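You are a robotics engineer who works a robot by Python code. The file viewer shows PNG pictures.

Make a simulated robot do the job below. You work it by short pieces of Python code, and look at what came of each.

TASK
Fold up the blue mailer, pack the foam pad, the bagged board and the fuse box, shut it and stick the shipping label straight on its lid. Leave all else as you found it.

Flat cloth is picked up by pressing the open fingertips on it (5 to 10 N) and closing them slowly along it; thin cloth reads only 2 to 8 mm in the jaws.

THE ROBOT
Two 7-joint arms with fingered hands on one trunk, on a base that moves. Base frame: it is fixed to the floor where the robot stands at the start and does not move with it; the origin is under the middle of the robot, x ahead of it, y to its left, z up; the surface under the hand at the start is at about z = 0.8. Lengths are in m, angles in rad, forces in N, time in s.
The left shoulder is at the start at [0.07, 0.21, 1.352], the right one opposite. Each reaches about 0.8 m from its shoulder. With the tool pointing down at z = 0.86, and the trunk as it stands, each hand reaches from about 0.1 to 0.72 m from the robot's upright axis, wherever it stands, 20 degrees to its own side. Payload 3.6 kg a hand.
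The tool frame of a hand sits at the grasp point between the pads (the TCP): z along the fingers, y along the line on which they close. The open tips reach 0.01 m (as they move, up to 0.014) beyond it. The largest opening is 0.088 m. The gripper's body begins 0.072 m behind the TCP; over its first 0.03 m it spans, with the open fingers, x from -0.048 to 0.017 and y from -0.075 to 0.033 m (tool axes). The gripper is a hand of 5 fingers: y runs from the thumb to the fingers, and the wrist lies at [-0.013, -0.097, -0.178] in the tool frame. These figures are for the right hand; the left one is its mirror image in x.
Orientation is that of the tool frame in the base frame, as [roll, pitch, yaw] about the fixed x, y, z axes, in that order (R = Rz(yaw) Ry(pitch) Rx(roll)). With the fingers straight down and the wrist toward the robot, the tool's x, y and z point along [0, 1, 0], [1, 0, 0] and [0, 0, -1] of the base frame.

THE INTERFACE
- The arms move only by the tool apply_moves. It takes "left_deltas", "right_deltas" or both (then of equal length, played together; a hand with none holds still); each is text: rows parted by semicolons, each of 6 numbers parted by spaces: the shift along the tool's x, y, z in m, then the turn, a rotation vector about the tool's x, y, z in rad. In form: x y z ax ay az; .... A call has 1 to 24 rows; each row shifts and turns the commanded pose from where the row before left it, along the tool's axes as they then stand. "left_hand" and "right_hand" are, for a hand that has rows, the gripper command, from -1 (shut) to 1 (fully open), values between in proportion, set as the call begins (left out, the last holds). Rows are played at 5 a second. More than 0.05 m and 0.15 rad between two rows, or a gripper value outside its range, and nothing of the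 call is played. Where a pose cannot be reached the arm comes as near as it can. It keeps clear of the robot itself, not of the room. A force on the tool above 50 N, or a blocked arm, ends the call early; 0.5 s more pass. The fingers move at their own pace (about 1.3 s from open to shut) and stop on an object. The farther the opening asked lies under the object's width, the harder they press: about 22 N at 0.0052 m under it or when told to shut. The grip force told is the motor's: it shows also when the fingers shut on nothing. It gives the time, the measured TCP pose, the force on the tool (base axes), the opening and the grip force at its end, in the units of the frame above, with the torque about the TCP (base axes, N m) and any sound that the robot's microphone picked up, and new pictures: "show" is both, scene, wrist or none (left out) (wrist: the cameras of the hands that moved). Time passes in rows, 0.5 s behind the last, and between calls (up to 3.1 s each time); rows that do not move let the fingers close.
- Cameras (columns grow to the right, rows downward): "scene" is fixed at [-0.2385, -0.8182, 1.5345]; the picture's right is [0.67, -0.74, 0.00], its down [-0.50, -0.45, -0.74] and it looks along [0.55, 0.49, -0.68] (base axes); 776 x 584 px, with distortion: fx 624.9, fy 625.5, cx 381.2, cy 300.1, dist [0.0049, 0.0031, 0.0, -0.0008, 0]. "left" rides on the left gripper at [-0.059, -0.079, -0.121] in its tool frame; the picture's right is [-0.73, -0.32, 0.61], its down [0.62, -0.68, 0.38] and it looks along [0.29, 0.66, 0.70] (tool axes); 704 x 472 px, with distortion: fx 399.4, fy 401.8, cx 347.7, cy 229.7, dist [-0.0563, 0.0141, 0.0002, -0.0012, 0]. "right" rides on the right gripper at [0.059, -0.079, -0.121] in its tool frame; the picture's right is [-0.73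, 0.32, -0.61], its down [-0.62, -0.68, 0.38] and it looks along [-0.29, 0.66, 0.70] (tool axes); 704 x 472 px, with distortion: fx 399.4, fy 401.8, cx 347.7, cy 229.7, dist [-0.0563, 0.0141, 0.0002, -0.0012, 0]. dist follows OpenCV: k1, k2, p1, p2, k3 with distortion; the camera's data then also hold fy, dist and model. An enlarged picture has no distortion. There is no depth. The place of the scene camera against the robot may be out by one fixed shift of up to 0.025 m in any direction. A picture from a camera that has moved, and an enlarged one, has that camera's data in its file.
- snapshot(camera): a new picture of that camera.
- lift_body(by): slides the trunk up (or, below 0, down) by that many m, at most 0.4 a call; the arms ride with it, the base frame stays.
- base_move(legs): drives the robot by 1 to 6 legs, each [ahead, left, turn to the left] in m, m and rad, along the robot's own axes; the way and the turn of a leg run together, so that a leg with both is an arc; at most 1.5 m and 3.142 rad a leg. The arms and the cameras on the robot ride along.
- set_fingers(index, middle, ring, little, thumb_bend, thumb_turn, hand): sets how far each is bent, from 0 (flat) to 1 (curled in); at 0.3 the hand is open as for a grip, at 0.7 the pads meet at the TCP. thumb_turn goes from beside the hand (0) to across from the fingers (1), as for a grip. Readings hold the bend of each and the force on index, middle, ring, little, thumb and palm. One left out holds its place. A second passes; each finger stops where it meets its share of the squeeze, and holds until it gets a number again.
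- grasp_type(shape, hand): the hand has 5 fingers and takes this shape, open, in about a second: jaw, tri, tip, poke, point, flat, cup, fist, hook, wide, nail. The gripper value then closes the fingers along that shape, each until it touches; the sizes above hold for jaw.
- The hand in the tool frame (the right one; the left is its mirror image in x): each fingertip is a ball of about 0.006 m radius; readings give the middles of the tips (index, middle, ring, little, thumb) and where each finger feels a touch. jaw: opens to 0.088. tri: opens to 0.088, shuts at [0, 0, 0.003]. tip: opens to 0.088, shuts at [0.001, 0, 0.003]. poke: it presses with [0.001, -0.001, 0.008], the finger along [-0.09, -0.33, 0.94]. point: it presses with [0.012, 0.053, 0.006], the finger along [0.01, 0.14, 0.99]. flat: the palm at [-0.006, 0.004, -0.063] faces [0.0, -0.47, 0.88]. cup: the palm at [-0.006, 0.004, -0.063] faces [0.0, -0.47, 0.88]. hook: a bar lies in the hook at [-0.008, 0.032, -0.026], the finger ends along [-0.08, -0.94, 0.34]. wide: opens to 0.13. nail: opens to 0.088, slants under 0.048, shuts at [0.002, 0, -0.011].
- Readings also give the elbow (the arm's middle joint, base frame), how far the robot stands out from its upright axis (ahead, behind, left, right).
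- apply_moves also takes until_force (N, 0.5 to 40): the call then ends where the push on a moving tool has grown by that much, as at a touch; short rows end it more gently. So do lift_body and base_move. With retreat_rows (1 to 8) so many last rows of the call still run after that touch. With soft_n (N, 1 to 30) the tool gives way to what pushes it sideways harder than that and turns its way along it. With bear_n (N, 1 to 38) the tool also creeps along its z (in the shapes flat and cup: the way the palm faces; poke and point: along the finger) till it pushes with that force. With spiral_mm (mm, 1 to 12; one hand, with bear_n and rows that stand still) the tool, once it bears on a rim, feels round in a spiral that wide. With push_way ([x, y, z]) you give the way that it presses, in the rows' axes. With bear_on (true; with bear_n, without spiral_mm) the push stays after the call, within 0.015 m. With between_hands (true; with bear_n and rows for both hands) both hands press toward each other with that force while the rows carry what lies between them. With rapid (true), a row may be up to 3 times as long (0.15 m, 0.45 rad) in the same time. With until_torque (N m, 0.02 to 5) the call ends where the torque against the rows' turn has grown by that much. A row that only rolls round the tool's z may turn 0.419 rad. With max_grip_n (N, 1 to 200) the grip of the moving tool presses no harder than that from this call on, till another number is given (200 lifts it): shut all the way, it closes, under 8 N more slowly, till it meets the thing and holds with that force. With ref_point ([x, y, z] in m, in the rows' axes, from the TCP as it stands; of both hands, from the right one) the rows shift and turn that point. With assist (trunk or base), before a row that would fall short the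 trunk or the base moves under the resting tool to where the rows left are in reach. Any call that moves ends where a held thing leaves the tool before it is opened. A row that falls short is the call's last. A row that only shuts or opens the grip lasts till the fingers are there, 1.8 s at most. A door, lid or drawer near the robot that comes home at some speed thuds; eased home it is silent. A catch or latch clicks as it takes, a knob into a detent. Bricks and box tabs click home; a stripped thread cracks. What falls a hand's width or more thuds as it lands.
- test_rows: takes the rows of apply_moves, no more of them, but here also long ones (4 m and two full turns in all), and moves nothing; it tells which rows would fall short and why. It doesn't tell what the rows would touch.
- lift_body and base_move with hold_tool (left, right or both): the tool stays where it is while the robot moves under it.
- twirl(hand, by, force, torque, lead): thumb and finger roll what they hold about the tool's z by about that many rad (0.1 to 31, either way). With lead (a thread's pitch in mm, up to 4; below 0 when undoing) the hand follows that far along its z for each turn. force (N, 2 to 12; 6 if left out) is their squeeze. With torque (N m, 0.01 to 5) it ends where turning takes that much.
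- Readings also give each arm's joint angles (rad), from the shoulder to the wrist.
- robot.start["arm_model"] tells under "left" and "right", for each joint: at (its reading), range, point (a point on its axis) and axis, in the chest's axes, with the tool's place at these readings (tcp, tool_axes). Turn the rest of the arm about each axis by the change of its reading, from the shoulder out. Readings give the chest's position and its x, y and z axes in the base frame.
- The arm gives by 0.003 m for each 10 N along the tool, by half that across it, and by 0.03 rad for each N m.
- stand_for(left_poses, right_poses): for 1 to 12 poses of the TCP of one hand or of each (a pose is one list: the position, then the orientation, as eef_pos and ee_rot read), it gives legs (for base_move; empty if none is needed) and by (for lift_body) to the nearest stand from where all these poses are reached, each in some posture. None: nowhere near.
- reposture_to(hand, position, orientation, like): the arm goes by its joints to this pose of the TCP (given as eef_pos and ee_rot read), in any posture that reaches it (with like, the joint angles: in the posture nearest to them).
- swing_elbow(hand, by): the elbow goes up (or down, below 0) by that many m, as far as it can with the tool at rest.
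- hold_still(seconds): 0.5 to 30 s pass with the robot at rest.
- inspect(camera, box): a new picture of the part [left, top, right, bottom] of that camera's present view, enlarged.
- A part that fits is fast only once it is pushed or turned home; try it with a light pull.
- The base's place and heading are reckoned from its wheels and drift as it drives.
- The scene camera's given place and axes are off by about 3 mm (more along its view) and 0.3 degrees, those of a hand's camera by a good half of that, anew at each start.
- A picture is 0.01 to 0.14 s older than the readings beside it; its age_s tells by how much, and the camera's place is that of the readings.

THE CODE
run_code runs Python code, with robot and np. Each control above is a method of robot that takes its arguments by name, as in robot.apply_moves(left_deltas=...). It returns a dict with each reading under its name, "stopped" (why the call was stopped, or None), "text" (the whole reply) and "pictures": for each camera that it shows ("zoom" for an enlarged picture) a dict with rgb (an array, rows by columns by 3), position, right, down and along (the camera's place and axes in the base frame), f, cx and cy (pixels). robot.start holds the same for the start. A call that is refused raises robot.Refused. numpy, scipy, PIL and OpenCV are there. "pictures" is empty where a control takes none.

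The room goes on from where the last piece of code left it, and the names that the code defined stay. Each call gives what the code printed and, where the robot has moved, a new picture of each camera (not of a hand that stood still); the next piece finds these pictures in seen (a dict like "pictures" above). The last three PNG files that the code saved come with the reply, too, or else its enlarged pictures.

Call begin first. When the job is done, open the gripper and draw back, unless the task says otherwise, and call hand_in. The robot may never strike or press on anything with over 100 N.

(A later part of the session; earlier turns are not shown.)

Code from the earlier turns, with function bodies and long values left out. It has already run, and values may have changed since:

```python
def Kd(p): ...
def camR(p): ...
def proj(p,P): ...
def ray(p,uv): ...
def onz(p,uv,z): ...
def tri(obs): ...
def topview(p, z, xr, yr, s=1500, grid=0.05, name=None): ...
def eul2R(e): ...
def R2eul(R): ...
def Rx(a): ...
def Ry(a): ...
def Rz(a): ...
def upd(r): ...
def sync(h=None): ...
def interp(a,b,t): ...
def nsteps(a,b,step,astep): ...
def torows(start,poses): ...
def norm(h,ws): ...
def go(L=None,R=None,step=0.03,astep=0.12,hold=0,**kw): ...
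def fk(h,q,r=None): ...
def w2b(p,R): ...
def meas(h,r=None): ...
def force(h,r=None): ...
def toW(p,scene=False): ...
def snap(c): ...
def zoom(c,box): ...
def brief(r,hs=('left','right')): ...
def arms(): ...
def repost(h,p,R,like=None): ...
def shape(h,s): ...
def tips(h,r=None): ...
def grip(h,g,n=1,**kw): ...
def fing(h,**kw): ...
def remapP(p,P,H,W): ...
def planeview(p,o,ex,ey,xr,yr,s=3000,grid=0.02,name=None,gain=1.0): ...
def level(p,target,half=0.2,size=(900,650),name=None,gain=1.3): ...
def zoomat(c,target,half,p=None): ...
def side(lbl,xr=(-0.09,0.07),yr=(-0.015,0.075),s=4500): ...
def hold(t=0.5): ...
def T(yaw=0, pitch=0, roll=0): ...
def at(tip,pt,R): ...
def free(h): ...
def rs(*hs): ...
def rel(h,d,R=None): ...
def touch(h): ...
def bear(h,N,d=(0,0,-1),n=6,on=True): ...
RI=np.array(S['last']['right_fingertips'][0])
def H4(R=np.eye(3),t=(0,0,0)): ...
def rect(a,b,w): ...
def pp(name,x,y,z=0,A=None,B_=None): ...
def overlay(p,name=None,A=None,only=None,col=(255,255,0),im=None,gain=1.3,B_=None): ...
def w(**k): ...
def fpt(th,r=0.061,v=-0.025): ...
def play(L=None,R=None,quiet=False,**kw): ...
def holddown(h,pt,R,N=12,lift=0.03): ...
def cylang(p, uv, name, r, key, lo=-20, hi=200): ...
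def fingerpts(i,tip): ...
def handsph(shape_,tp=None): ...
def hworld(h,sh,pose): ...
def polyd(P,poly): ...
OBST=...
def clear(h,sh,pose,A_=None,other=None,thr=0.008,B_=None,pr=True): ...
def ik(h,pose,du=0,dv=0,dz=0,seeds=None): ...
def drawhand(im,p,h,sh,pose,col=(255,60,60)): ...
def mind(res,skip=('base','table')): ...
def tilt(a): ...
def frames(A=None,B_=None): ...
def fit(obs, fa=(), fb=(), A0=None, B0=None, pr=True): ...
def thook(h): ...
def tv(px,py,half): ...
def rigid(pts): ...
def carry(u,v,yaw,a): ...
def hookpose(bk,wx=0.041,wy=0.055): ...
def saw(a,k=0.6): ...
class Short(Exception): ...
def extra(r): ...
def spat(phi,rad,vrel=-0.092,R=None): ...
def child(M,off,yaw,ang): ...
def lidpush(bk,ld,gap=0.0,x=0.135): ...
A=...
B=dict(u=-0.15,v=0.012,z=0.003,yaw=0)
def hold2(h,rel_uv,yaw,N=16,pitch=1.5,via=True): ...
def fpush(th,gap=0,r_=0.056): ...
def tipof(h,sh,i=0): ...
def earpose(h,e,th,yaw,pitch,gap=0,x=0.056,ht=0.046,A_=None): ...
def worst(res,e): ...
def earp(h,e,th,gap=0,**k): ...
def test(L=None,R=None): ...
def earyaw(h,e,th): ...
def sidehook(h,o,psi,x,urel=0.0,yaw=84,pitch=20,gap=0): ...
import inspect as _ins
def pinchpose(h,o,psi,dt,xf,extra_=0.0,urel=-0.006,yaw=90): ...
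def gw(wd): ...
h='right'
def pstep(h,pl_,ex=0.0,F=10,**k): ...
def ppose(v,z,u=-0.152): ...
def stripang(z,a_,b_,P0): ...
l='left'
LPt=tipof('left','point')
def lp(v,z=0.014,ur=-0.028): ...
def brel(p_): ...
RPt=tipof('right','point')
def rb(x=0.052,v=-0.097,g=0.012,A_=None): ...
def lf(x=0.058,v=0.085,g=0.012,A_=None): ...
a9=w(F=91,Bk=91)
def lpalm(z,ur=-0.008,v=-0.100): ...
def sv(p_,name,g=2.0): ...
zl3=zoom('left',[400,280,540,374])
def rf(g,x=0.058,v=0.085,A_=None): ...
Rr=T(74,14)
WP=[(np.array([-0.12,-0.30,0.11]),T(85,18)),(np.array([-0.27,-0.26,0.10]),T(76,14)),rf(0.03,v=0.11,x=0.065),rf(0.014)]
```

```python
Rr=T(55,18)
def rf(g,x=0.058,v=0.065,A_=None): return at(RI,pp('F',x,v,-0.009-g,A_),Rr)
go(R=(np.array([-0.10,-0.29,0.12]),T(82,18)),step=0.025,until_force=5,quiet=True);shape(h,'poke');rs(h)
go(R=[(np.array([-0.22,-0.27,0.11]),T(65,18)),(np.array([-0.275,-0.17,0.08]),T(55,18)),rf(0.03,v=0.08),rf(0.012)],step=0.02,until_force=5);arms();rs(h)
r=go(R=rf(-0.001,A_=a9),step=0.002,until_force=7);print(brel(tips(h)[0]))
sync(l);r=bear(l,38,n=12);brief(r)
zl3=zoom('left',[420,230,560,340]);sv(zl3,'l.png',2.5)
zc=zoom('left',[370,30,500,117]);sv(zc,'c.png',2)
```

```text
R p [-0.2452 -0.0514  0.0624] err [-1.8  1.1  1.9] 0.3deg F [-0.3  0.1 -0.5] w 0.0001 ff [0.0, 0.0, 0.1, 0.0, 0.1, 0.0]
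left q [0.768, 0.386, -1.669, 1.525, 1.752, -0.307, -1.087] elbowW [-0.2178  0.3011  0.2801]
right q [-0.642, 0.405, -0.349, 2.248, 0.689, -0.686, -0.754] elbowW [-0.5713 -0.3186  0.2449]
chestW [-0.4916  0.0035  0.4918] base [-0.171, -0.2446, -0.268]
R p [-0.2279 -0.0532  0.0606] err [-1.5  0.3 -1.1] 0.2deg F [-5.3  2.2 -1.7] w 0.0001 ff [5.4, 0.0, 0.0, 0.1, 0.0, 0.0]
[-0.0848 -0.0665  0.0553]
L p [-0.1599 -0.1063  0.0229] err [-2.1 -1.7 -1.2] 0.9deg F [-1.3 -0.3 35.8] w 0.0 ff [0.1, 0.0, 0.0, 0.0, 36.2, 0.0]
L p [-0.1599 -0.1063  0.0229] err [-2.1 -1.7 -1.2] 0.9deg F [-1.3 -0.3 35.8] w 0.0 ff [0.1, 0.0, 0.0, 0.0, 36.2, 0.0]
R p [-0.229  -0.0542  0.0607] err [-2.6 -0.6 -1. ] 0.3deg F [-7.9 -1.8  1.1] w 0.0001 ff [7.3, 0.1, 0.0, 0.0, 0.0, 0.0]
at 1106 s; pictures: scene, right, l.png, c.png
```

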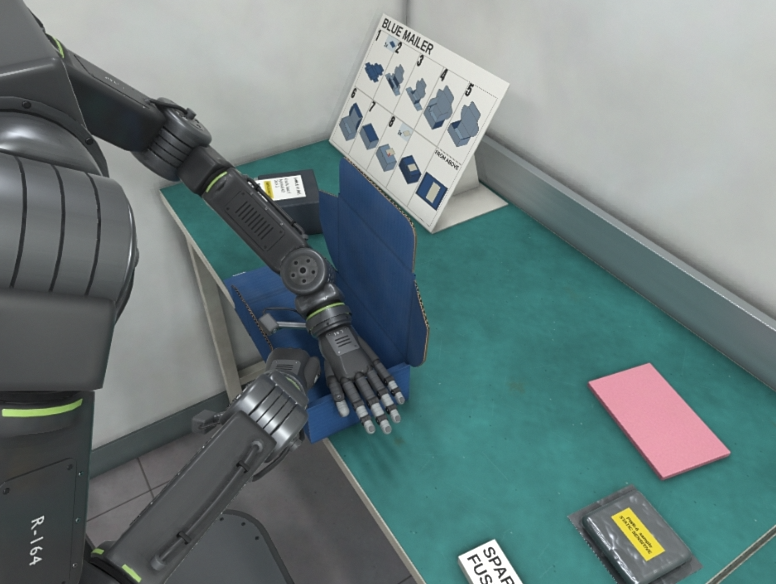

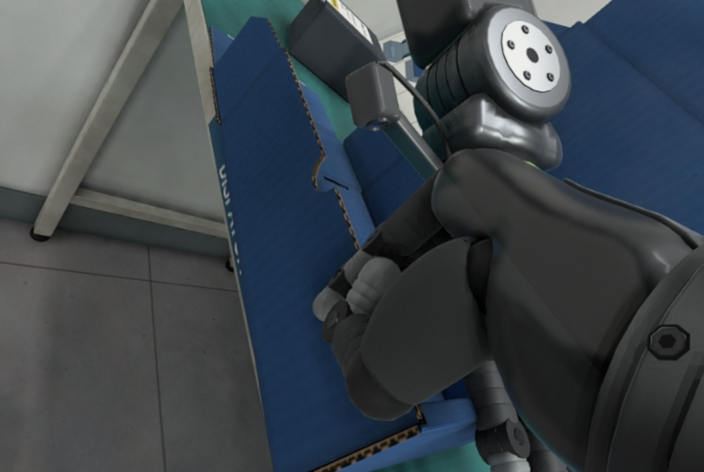

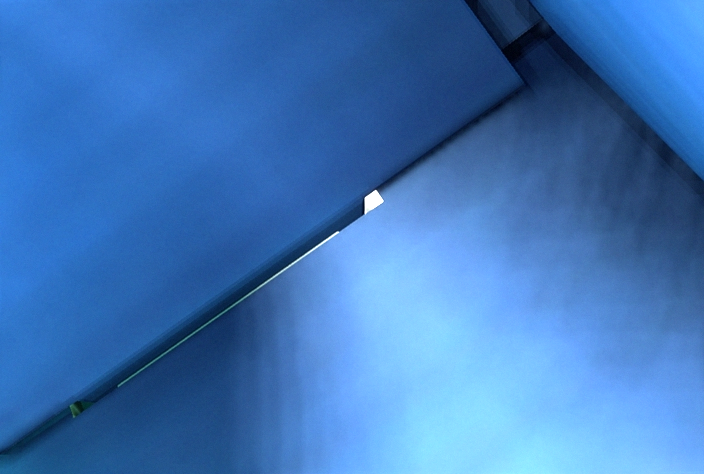

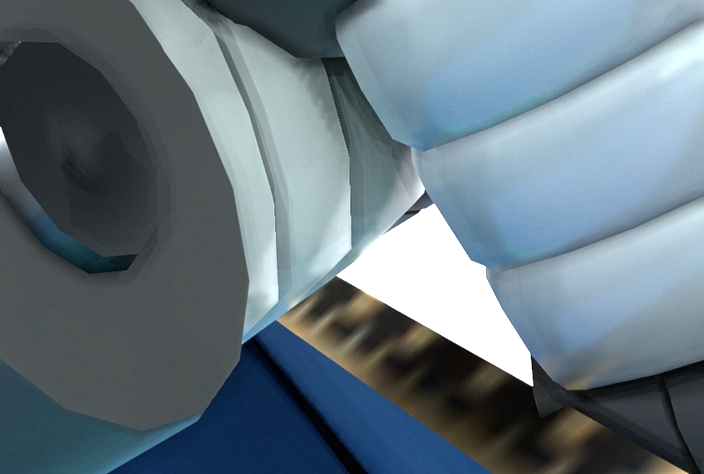

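```python
go(R=[rf(0.015),(np.array([-0.275,-0.15,0.09]),T(55,18))],step=0.008);rs(h)
sync(l);go(L=rel(l,[0,0,0.03]),step=0.004);rs(l)
go(L=(np.array([-0.165,0.03,0.11]),T(-90,22)),step=0.02,until_force=5)
pl=snap('left');z2=zoom('scene',[200,140,480,450]);z=zoom('scene',[280,375,345,424])
A.update(F=90,Bk=90,sR=80,iR=100,eFR=90,eBR=90)
overlay(z2,'ov.png',gain=1.6);overlay(pl,'ovl.png',gain=2);sv(z,'z.png',1.6)
```

```text
R p [-0.275  -0.1495  0.0878] err [-0.   0.5 -2.2] 0.4deg F [ 0.2  0.1 -0.4] w 0.0001 ff [0.0, 0.0, 0.0, 0.1, 0.0, 0.0]
L p [-0.1581 -0.1041  0.0385] err [  1.3   2.1 -14.3] 1.4deg F [ 0.1  0.1 -0.2] w 0.0 ff [0.0, 0.0, 0.1, 0.0, 0.1, 0.0]
L p [-0.1654  0.0292  0.1076] err [-0.4 -0.8 -2.4] 0.2deg F [-0.2  0.3  0. ] w 0.0 ff [0.0, 0.0, 0.0, 0.1, 0.0, 0.0]
at 1120 s; pictures: scene, right, left, ov.png, ovl.png, z.png
```

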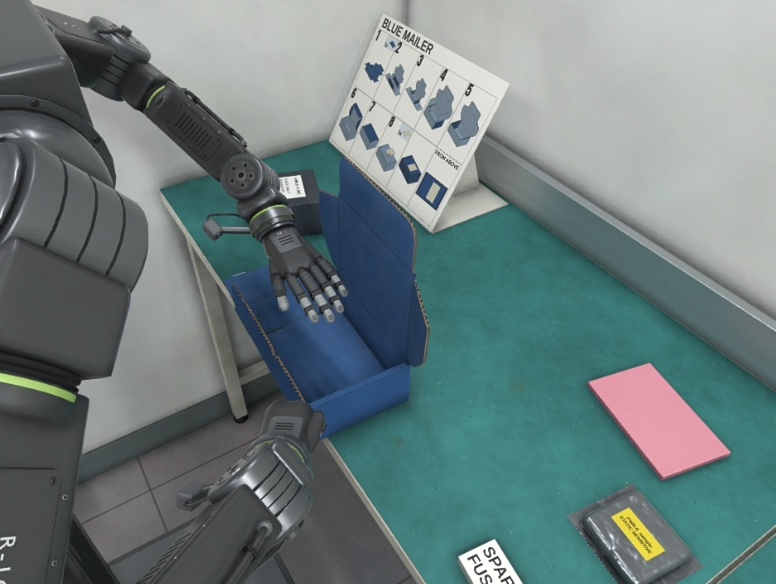

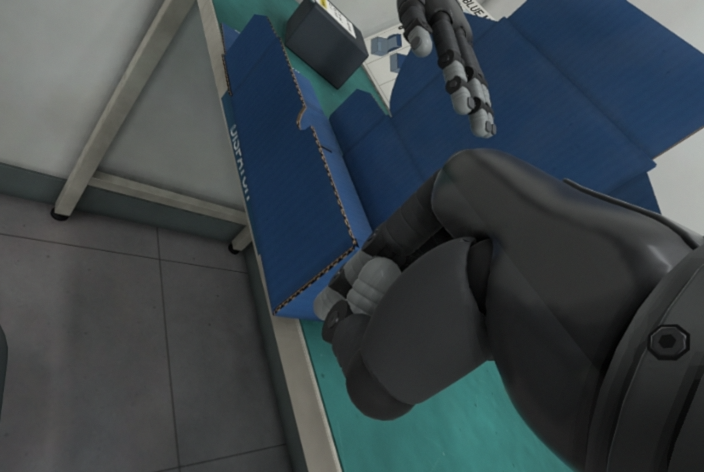

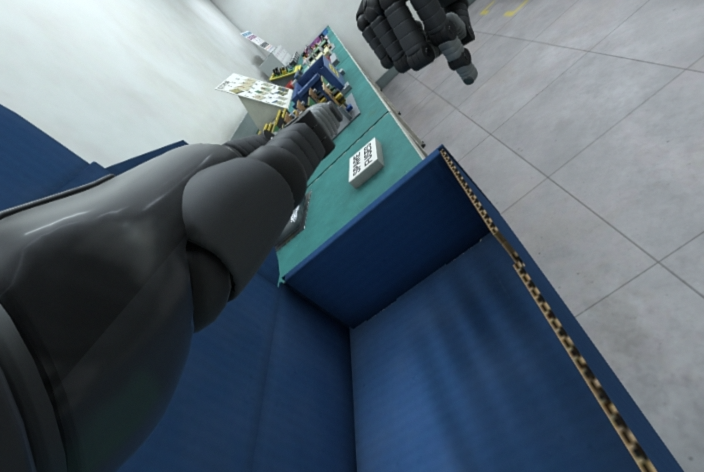

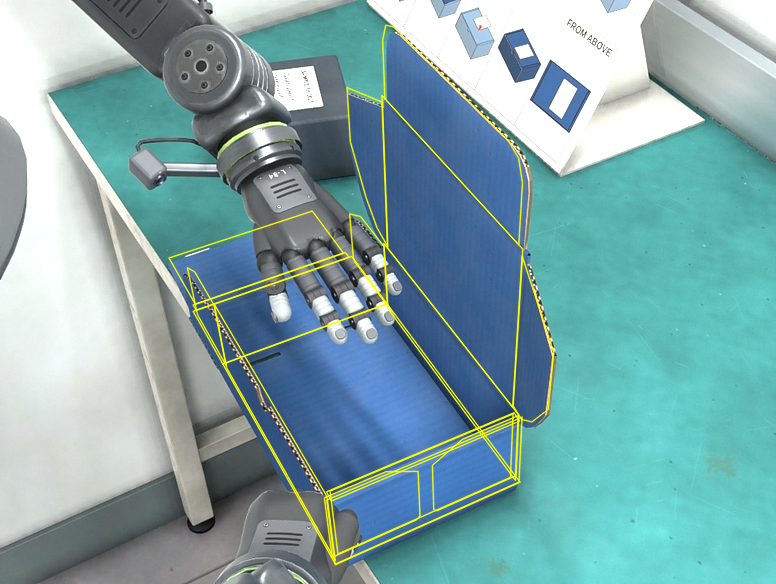

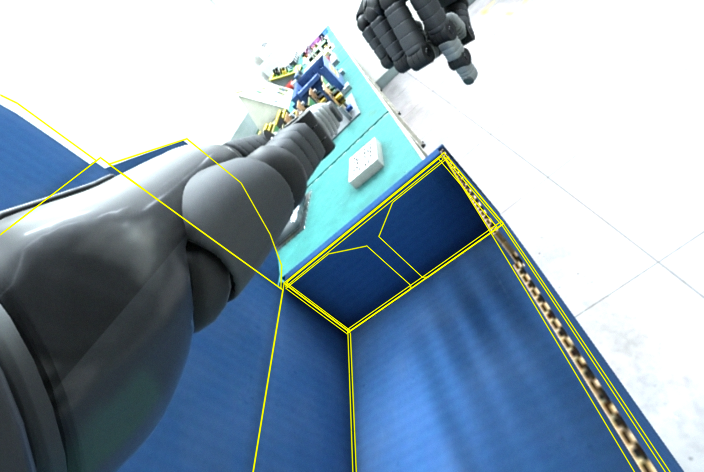

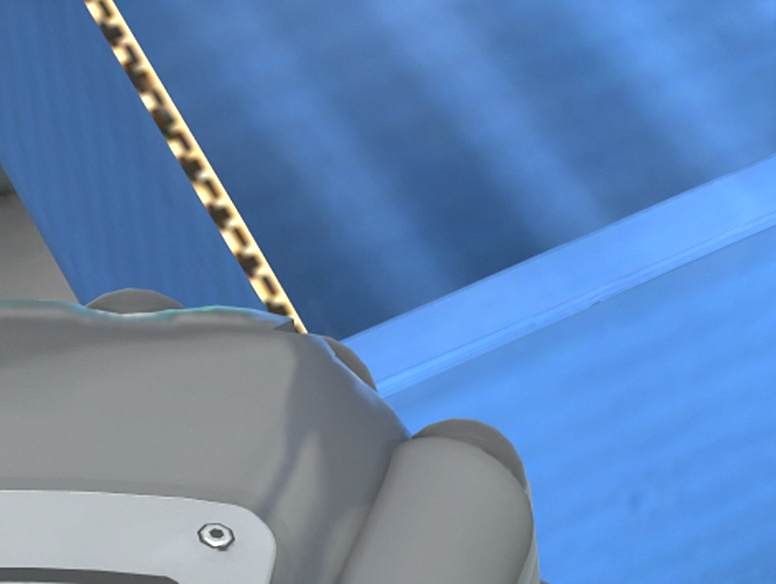

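```python
go(L=(np.array([-0.20,0.15,0.17]),T(-60,22)),R=(np.array([-0.24,-0.2,0.14]),T(55,18)),step=0.025,quiet=True)
r=upd(robot.base_move(legs=[[-0.06,0,0]],hold_tool='both'));extra(r)
r=upd(robot.lift_body(by=0.04,hold_tool='both'));extra(r);sync();arms()
shape(l,'point');rs(l)
go(L=(np.array([-0.19,0.26,0.17]),T(-10,15)),step=0.025,astep=0.12);arms()
pl=snap('left');zs=zoom('scene',[225,150,345,240]);sv(zs,'z.png',1.0)
```

```text
left q [0.572, 1.288, -1.384, 2.187, 0.934, -0.098, -0.077] elbowW [-0.416   0.4975  0.4398]
right q [-0.599, 1.016, -0.115, 2.185, 1.429, -0.476, -0.874] elbowW [-0.55   -0.4659  0.3798]
chestW [-0.5493  0.0038  0.5317] base [-0.2265, -0.2294, -0.266]
L p [-0.19    0.2599  0.1691] err [ 0.  -0.1 -0.9] 0.2deg F [ 0.1 -0.5 -0.5] w 0.0 ff [0.0, 0.1, 0.0, 0.1, 0.1, 0.1]
left q [-0.625, 0.916, -0.068, 2.372, 0.077, -0.723, 0.752] elbowW [-0.5664  0.4559  0.3655]
right q [-0.599, 1.016, -0.115, 2.183, 1.429, -0.476, -0.873] elbowW [-0.5513 -0.4679  0.3818]
chestW [-0.5511  0.0021  0.532 ] base [-0.2265, -0.2294, -0.266]
at 1130 s; pictures: scene, right, left, z.png
```

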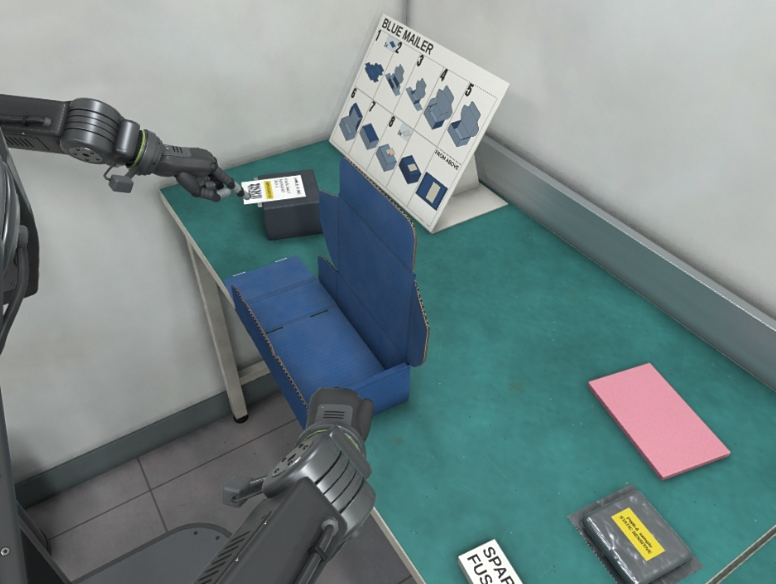

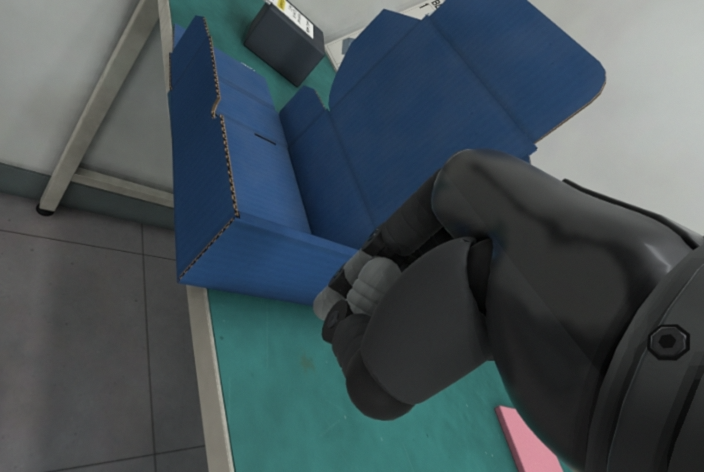

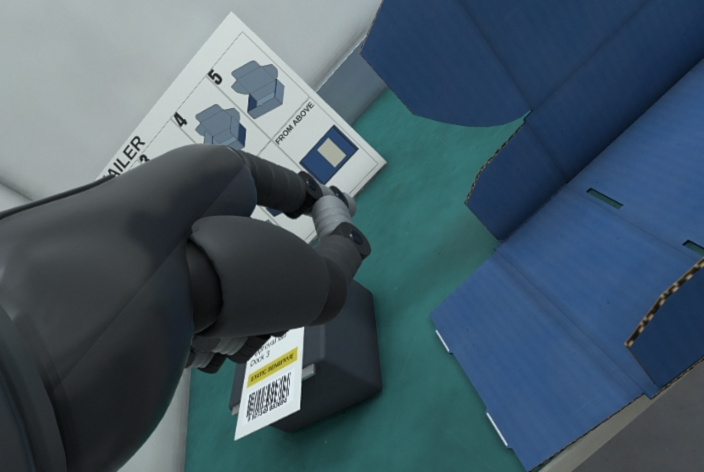

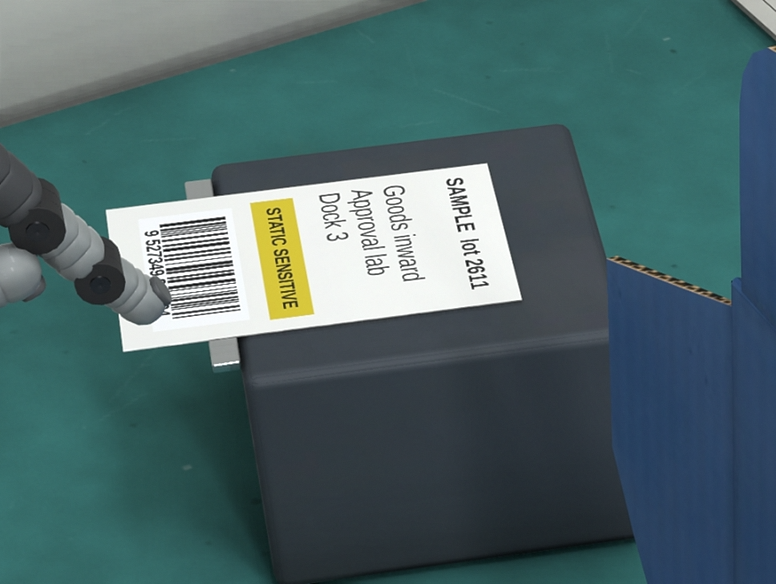

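```python
pr=snap('right')
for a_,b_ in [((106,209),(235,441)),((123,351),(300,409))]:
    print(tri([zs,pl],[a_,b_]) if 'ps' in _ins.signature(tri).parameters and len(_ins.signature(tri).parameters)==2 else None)
overlay(pl,'ovl.png',gain=1.8);overlay(pr,'ovr.png',gain=1.8)
```

```text
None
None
at 1130 s; pictures: ovl.png, ovr.png
```

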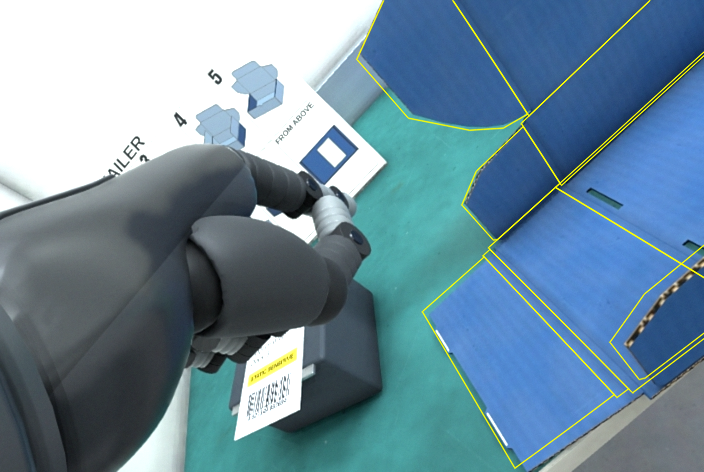

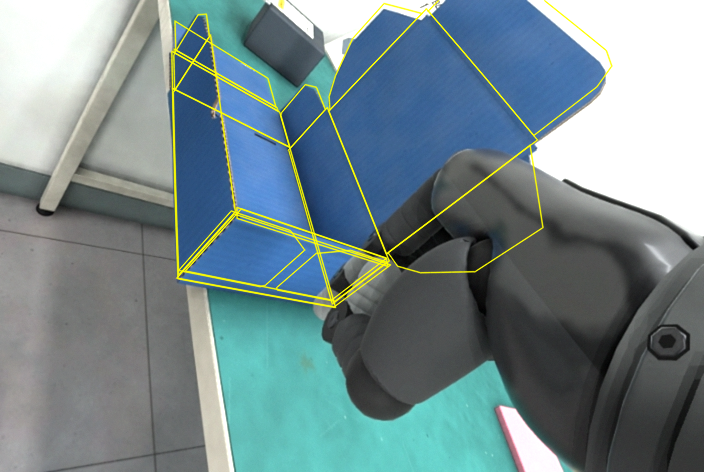

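```python
for a_,b_ in [((106,209),(235,441)),((123,351),(300,409))]:
    print(tri([(zs,a_),(pl,b_)]))
obs=[(pl,'iL',(0.073,-0.073,0),(429,316)),(pl,'iL',(0.073,0.073,0),(527,470)),(pl,'base',(0.041,0.1095),(605,198)),(pr,'oR',(0,-0.0778,-0.003),(179,283)),(pr,'F',(0.0745,0.1115,-0.0015),(238,213)),(pr,'base',(0.041,0.1095),(266,139))]
a2,b2=fit(obs,[],['u','v','yaw']);B.update(u=b2['u'],v=b2['v'],yaw=b2['yaw'])
for uv in [(106,209),(123,351),(487,163),(521,300)]: print(onz(zs,uv,0.085).round(4))
```

```text
(array([-0.0803,  0.4517,  0.0709]), array([0.0015, 0.0015]))
(array([-0.1067,  0.3768,  0.0722]), array([0.0014, 0.0014]))
{} {'u': np.float64(-0.1423), 'v': np.float64(0.0046), 'yaw': np.float64(-2.5579)} res [-3. -2. -0.  2. -6.  1. -1.  5. -3.  4. -1. -0.]
[[-0.0886  0.4268  0.085 ]]
[[-0.1139  0.356   0.085 ]]
[[0.0167 0.3896 0.085 ]]
[[-0.0087  0.3191  0.085 ]]
at 1130 s; pictures: none, as the robot has not moved
```

```python
OBST['label']=([-0.112,0.368,0.06],[0.03,0.46,0.076]);OBST['printer']=([-0.09,0.31,0],[0.07,0.49,0.075])
go(L=(np.array([-0.22,0.22,0.17]),T(-45,18)),step=0.025,quiet=True)
def rwall(z=0.05,B_=None,ur=-0.004):
    b=B_ or B;return (pp('base',ur,-0.1125,z,B_=b),T(90+b['yaw'],5))
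go(R=(rwall(0.13)[0]+[0,-0.02,0],T(80,10)),step=0.025,quiet=True);shape(h,'jaw');grip(h,0.1,3,quiet=True);rs(h)
go(R=[rwall(0.11),rwall(0.05)],step=0.015,until_force=4);arms()
r=grip(h,-1,8,max_grip_n=12);print(touch(h))
Bt=dict(B,u=-0.152,v=-0.035,yaw=1.5)
go(R=rwall(0.0505,Bt),step=0.006,astep=0.02,until_force=8);print(touch(h))
```

```text
R p [-0.1515 -0.1087  0.0537] err [-0.2 -1.1  0.7] 0.1deg F [ 0.4  0.  -0.3] w 0.048 ff [0.0, 0.0, 0.0, 0.0, 0.1, 0.0]
left q [-0.532, 1.372, -0.314, 2.283, 0.295, -0.164, 0.565] elbowW [-0.4897  0.5123  0.4623]
right q [0.267, 0.604, -0.71, 1.602, 1.3, -1.058, -1.157] elbowW [-0.3907 -0.3635  0.2833]
chestW [-0.5485  0.0028  0.5322] base [-0.2265, -0.2294, -0.266]
R p [-0.1517 -0.1083  0.0537] err [-0.4 -0.7  0.7] 0.2deg F [0.8 0.9 0.2] w 0.005 ff [5.8, 3.0, 1.7, 1.0, 11.1, 0.0]
right_touch: [[0.0063, 0.0031, 0.0034], [-0.0081, 0.0019, 0.0029], [-0.0232, 0.0024, 0.0004], [-0.0365, 0.0024, -0.0104], [-0.0003, -0.0067, 0.002]]
R p [-0.1511 -0.1482  0.0543] err [ 2.  -0.6  0.8] 0.2deg F [ 0.4 -0.2 -0.3] w 0.0051 ff [6.8, 3.2, 1.3, 0.1, 11.3, 0.0]
right_touch: [[0.0055, 0.0035, 0.002], [-0.0078, 0.0019, 0.0027], [-0.0231, 0.0004, -0.0002], -, [0.0005, -0.0065, 0.0031]]
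at 1146 s; pictures: scene, right, left
```

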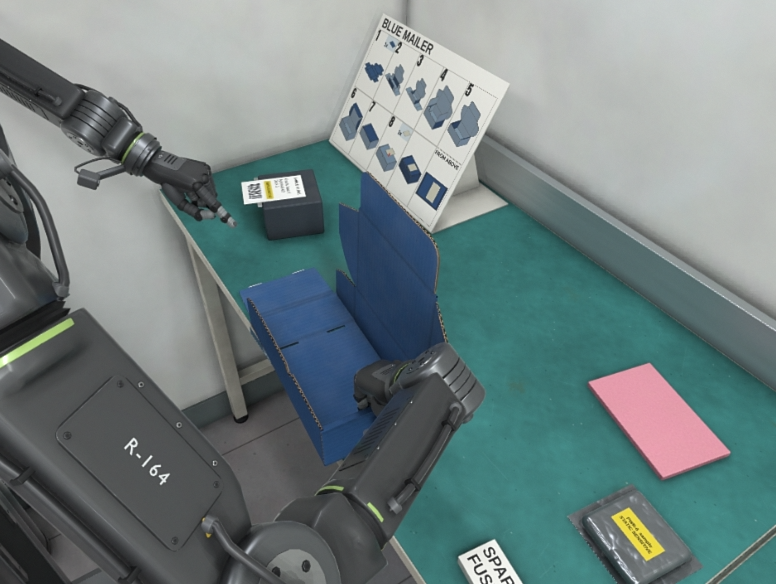

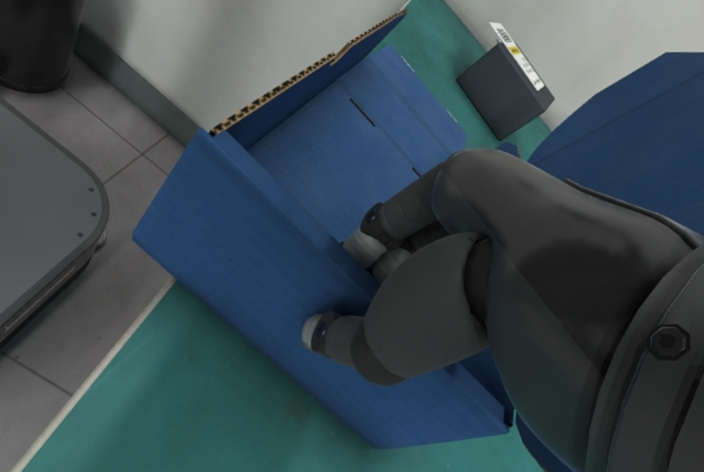

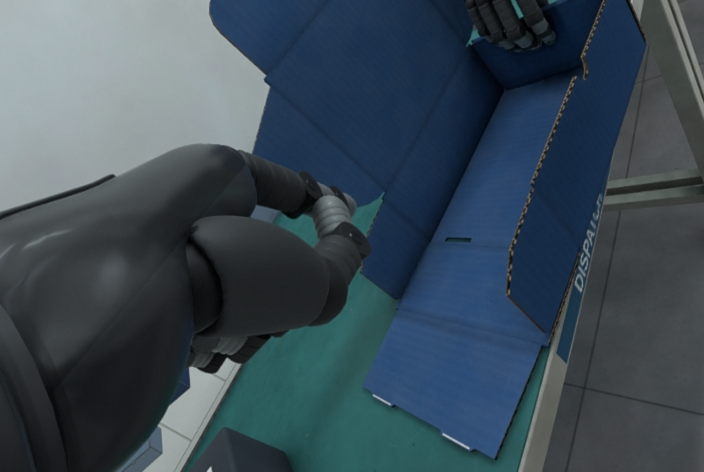

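```python
pl=snap('left');pr=snap('right')
obs=[(pl,'iL',(0.073,-0.073,0),(363,388)),(pl,'iL',(0.073,0.073,0),(494,459)),(pl,'base',(0.041,0.1095),(458,240)),(pr,'oR',(0,-0.0778,-0.003),(132,240)),(pr,'oR',(0,0.0778,-0.003),(378,449)),(pr,'base',(-0.041,0.1095),(362,112))]
a2,b2=fit(obs,[],['u','v','yaw'],B0=Bt);B.update(u=b2['u'],v=b2['v'],yaw=b2['yaw'])
overlay(pl,'ovl.png',gain=1.8)
for ur,vr,yaw,pt in [(-0.06,0.09,-70,10),(-0.06,0.09,-85,10),(-0.06,0.095,-85,0)]:
    P=at(LPt,pp('base',ur,vr,0.05),T(yaw,pt));print(ik('left',P),end=' ');clear('left','point',P,thr=0.012)
```

```text
{} {'u': np.float64(-0.14), 'v': np.float64(-0.0379), 'yaw': np.float64(-4.6838)} res [-4. -0.  1.  3. -2.  2. -3.  0.  2.  3.  2. -2.]
(np.float64(0.0), array([ 0.47,  0.91, -1.33,  1.82,  1.14, -0.36, -0.52]), array([-0.38,  0.44,  0.35])) left point | eFL/thumb3:-6 F/thumb3:-4 eFL/thumb2:-3 eFL/middle2:3 eFL/middle3:3 F/thumb2:5 F/index2:8 F/index3:10 F/index1:10 eFL/middle1:12
(np.float64(0.0), array([ 0.39,  0.8 , -1.08,  1.68,  1.53, -0.68, -1.14]), array([-0.38,  0.42,  0.32])) left point | eFL/thumb2:-6 eFL/thumb3:-5 F/thumb3:3 F/thumb2:9 F/index2:9 F/index3:10 eFL/thumb1:11 F/index1:12
(np.float64(0.0), array([ 0.49,  0.81, -1.18,  1.77,  1.25, -0.78, -0.8 ]), array([-0.36,  0.42,  0.33])) left point | eFL/thumb3:0 eFL/thumb2:1 F/thumb3:4 F/index2:10 F/index3:10 F/thumb2:11
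at 1146 s; pictures: ovl.png
```

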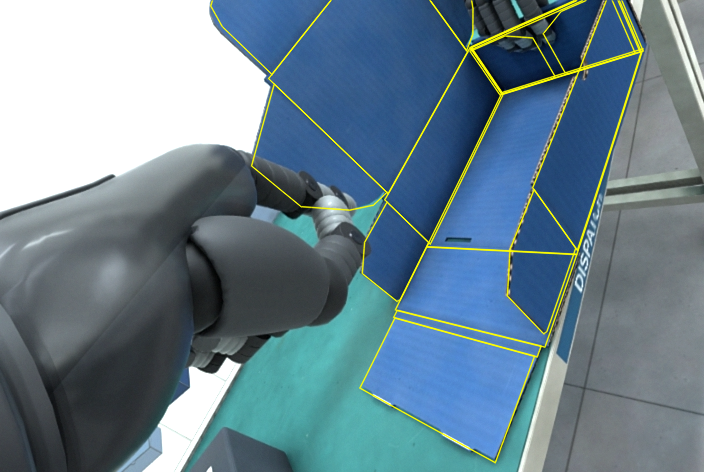

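```python
pre=earp(l,'eBL',0,0.018,ht=0.04)
WP=[(pre[0]+[-0.05,0.075,0.07],pre[1]),(pre[0]+[0,0.05,0.01],pre[1]),pre]
for P in WP: print(ik('left',P)[:2],end=' ');clear('left','point',P,thr=0.012)
go(L=WP,step=0.02,until_force=4);arms();rs(l)
go(L=rel(l,[-0.018-0.027,0,0]),step=0.004,until_force=4);print(touch(l))
go(L=rel(l,[0.015,0,0]),step=0.004,quiet=True)
pl=snap('left');pr=snap('right');ps=snap('scene');overlay(pr,'ovr.png',gain=1.8,B_=Bt)
```

```text
(np.float64(0.0), array([ 0.77,  1.  , -1.43,  1.31, -0.45,  0.71,  1.22])) left point | 
(np.float64(0.0), array([ 0.49,  0.49, -0.5 ,  0.78,  1.84, -1.11, -1.8 ])) left point | 
(np.float64(0.0), array([ 0.47,  0.43, -0.56,  0.84,  1.82, -1.01, -1.74])) left point | eBL/thumb3:8 eBL/index2:12
L p [-0.0312  0.1701  0.0236] err [-1.1 -0.4  0.7] 0.3deg F [ 0.9 -1.2 -0.1] w 0.0 ff [0.0, 0.1, 0.0, 0.0, 0.0, 0.1]
left q [1.023, 0.569, -2.077, 0.859, 0.323, 0.742, 0.785] elbowW [-0.2551  0.3587  0.3805]
right q [0.265, 0.674, -0.677, 1.574, 1.408, -1.114, -1.306] elbowW [-0.3969 -0.3869  0.2974]
chestW [-0.5489  0.002   0.5311] base [-0.2265, -0.2294, -0.266]
L p [-0.0752  0.1716  0.0241] err [1.  1.6 0.5] 0.1deg F [ 0.9 -0.5  0.7] w 0.0 ff [0.5, 0.1, 0.1, 0.1, 0.0, 0.0]
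left_touch: [[-0.0168, 0.0445, -0.0249], -, -, -, -]
at 1163 s; pictures: scene, left, ovr.png
```

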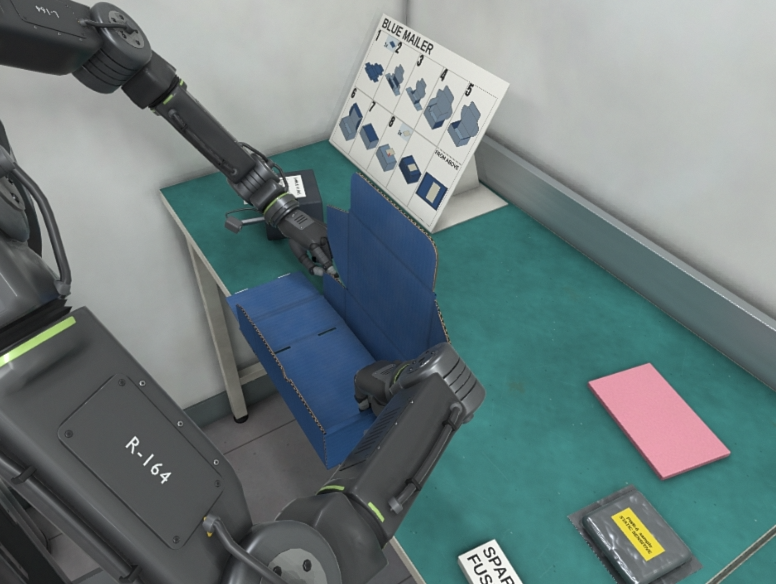

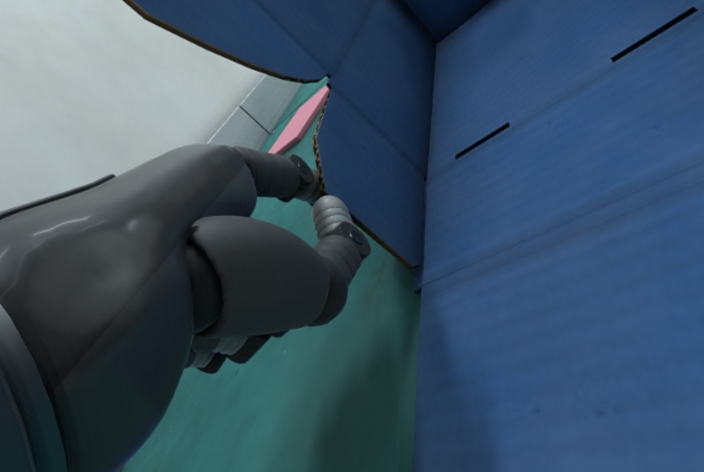

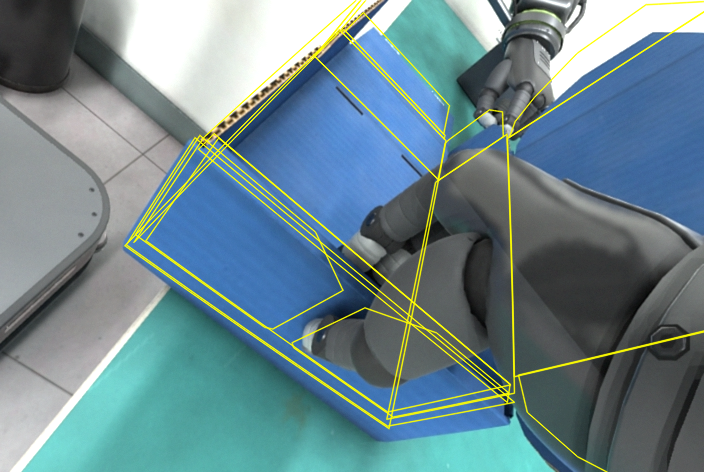

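```python
obs=[(pl,'base',(0.041,0.1095),(482,141)),(pl,'base',(-0.041,0.1095),(654,34)),(pr,'oR',(0,-0.0778,-0.003),(124,248)),(pr,'oR',(0,0.0778,-0.003),(380,440)),(pr,'base',(-0.041,0.1095),(349,100)),(pr,'iL',(0.073,0.073,0),(374,27))]
a2,b2=fit(obs,[],['u','v','yaw'],B0=Bt);B.update(u=b2['u'],v=b2['v'],yaw=b2['yaw'])
print('iL front corner',pp('iL',0.073,0.073),'edge',onz(pr,(168,288),0),onz(pr,(60,440),0),onz(pr,(414,3),0))
overlay(pl,'ovl.png',gain=1.8);overlay(pr,'ovr.png',gain=1.8)
```

```text
{} {'u': np.float64(-0.1486), 'v': np.float64(-0.0383), 'yaw': np.float64(-0.5881)} res [ 1.  5.  1.  8. -6.  1.  2.  2.  0. -3. -3. -6.]
iL front corner [-0.2188  0.2345  0.003 ] edge [[-0.2023 -0.1552  0.    ]] [[-0.1986 -0.2187  0.    ]] [[-0.1939  0.4365  0.    ]]
at 1163 s; pictures: ovl.png, ovr.png
```

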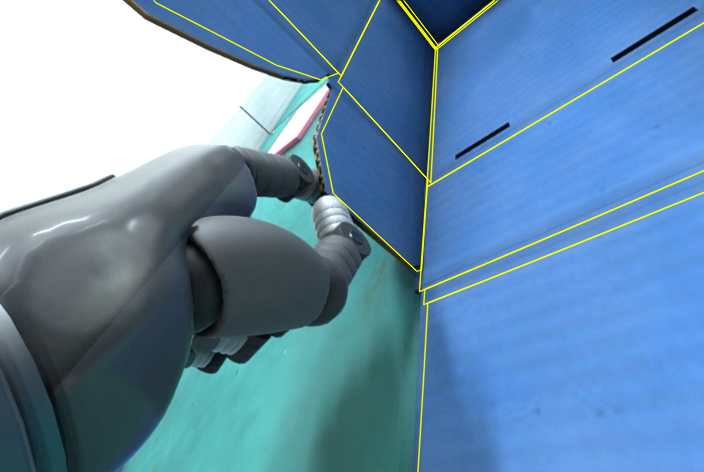

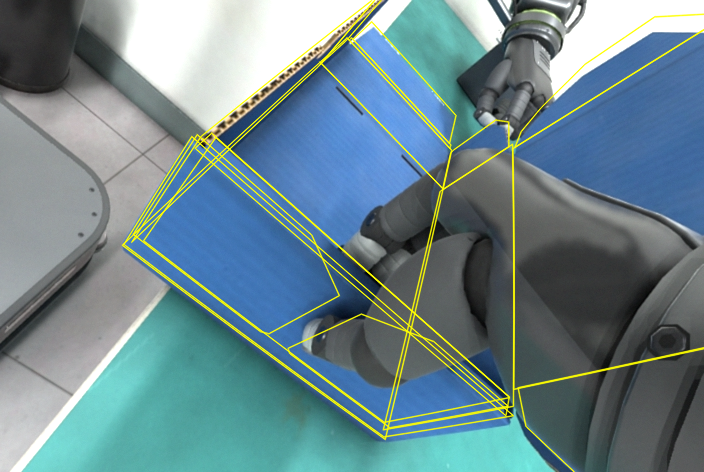

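```python
go(L=rel(l,[-0.015-0.009,0,0]),step=0.004,until_force=4);go(L=rel(l,[0.02,0,0]),step=0.005,quiet=True)
grip(h,0.2,4,max_grip_n=200,quiet=True);rs(h)
go(R=rel(h,[0,0,0.075]),step=0.015,until_force=4)
pl=snap('left');pr=snap('right')
B.update(u=-0.152,yaw=1.2)
overlay(pl,'ovl.png',gain=1.8);overlay(pr,'ovr.png',gain=1.8)
for yaw,uv in [(0,(-0.002,-0.05)),(15,(0.0,-0.055)),(25,(0.0,-0.055)),(35,(0.003,-0.055))]:
    P=(pp('base',uv[0],uv[1],0.0085),T(yaw+B['yaw'],1.5));print(yaw,ik('right',P),end=' ');clear('right','jaw',P,thr=0.014)
```

```text
L p [-0.0843  0.1722  0.0235] err [ 0.9  2.2 -0.1] 0.1deg F [ 1.   1.4 -0.5] w 0.0806 ff [1.2, 0.1, 0.0, 0.0, 1.1, 0.0]
R p [-0.1536 -0.1488  0.128 ] err [-2.5 -0.3 -1.4] 0.0deg F [-0.2  0.3 -0.7] w 0.0523 ff [0.0, 0.1, 0.0, 0.0, 0.0, 0.0]
0 (np.float64(0.0), array([-0.01,  0.38, -0.77,  1.76, -0.27, -1.02,  0.94]), array([-0.46, -0.3 ,  0.24])) right jaw | base/thumb3:0 base/middle3:1 base/index3:2 table/thumb3:3 base/ring3:4 table/middle3:4 table/index3:5 table/ring3:7 iR/little1:12 iR/little2:13 iR/palm:14 sR/little1:14
15 (np.float64(0.0), array([ 0.1 ,  0.54, -0.9 ,  1.76, -0.06, -0.87,  0.8 ]), array([-0.44, -0.34,  0.26])) right jaw | base/thumb3:0 base/middle3:1 base/index3:2 table/thumb3:3 base/ring3:4 table/middle3:4 table/index3:5 table/ring3:7 iR/palm:11 sR/palm:11 iR/little1:14
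25 (np.float64(0.0), array([ 0.18,  0.61, -0.98,  1.75,  0.09, -0.77,  0.67]), array([-0.42, -0.36,  0.28])) right jaw | base/thumb3:0 base/middle3:1 base/index3:2 table/thumb3:3 base/ring3:4 table/middle3:4 table/index3:5 table/ring3:7 sR/palm:10 iR/palm:10 Bk/little3:12
35 (np.float64(0.0), array([ 0.29,  0.67, -1.09,  1.72,  0.26, -0.66,  0.5 ]), array([-0.39, -0.38,  0.29])) right jaw | base/thumb3:0 base/middle3:1 base/index3:2 table/thumb3:3 base/ring3:4 table/middle3:4 table/index3:5 table/ring3:7 Bk/little3:8 sR/palm:9 iR/palm:10 Bk/ring3:13
at 1172 s; pictures: scene, right, left, ovl.png, ovr.png
```

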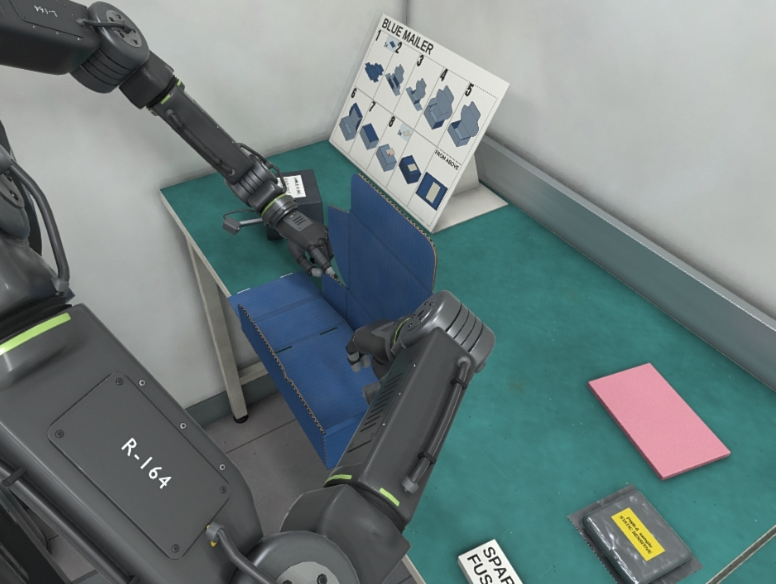

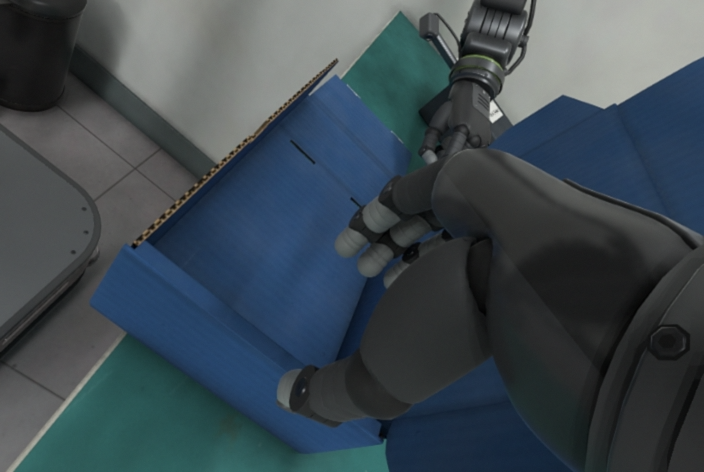

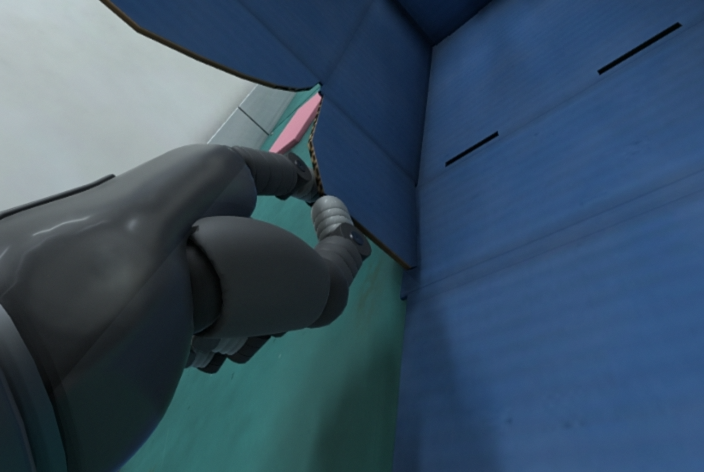

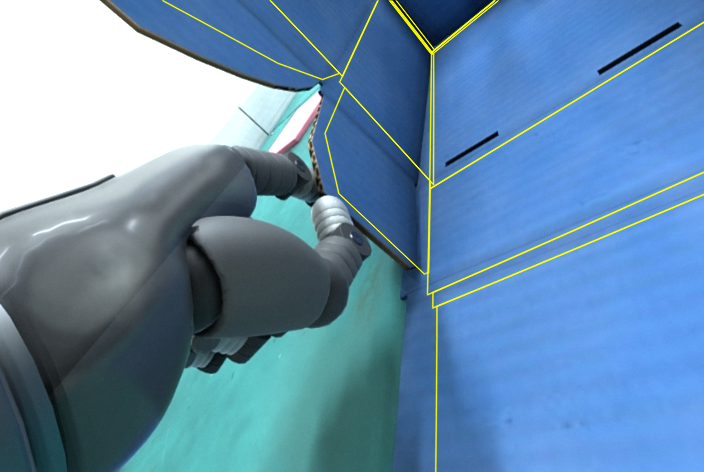

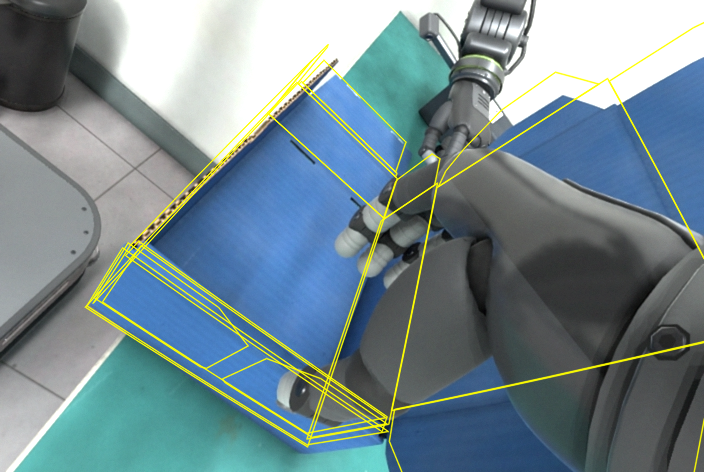

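```python
go(L=rel(l,[-0.02,0,0]),step=0.003,until_force=4);go(L=rel(l,[0.016,0,0]),step=0.005,quiet=True)
pl=snap('left');pr=snap('right');sv(pl,'l.png',1.8);sv(pr,'r.png',1.8)
```

```text
L p [-0.0841  0.172   0.0241] err [1.1 1.9 0.5] 0.1deg F [0.2 0.4 0.5] w 0.0806 ff [0.2, 0.0, 0.1, 0.0, 0.3, 0.1]
at 1175 s; pictures: scene, left, l.png, r.png
```

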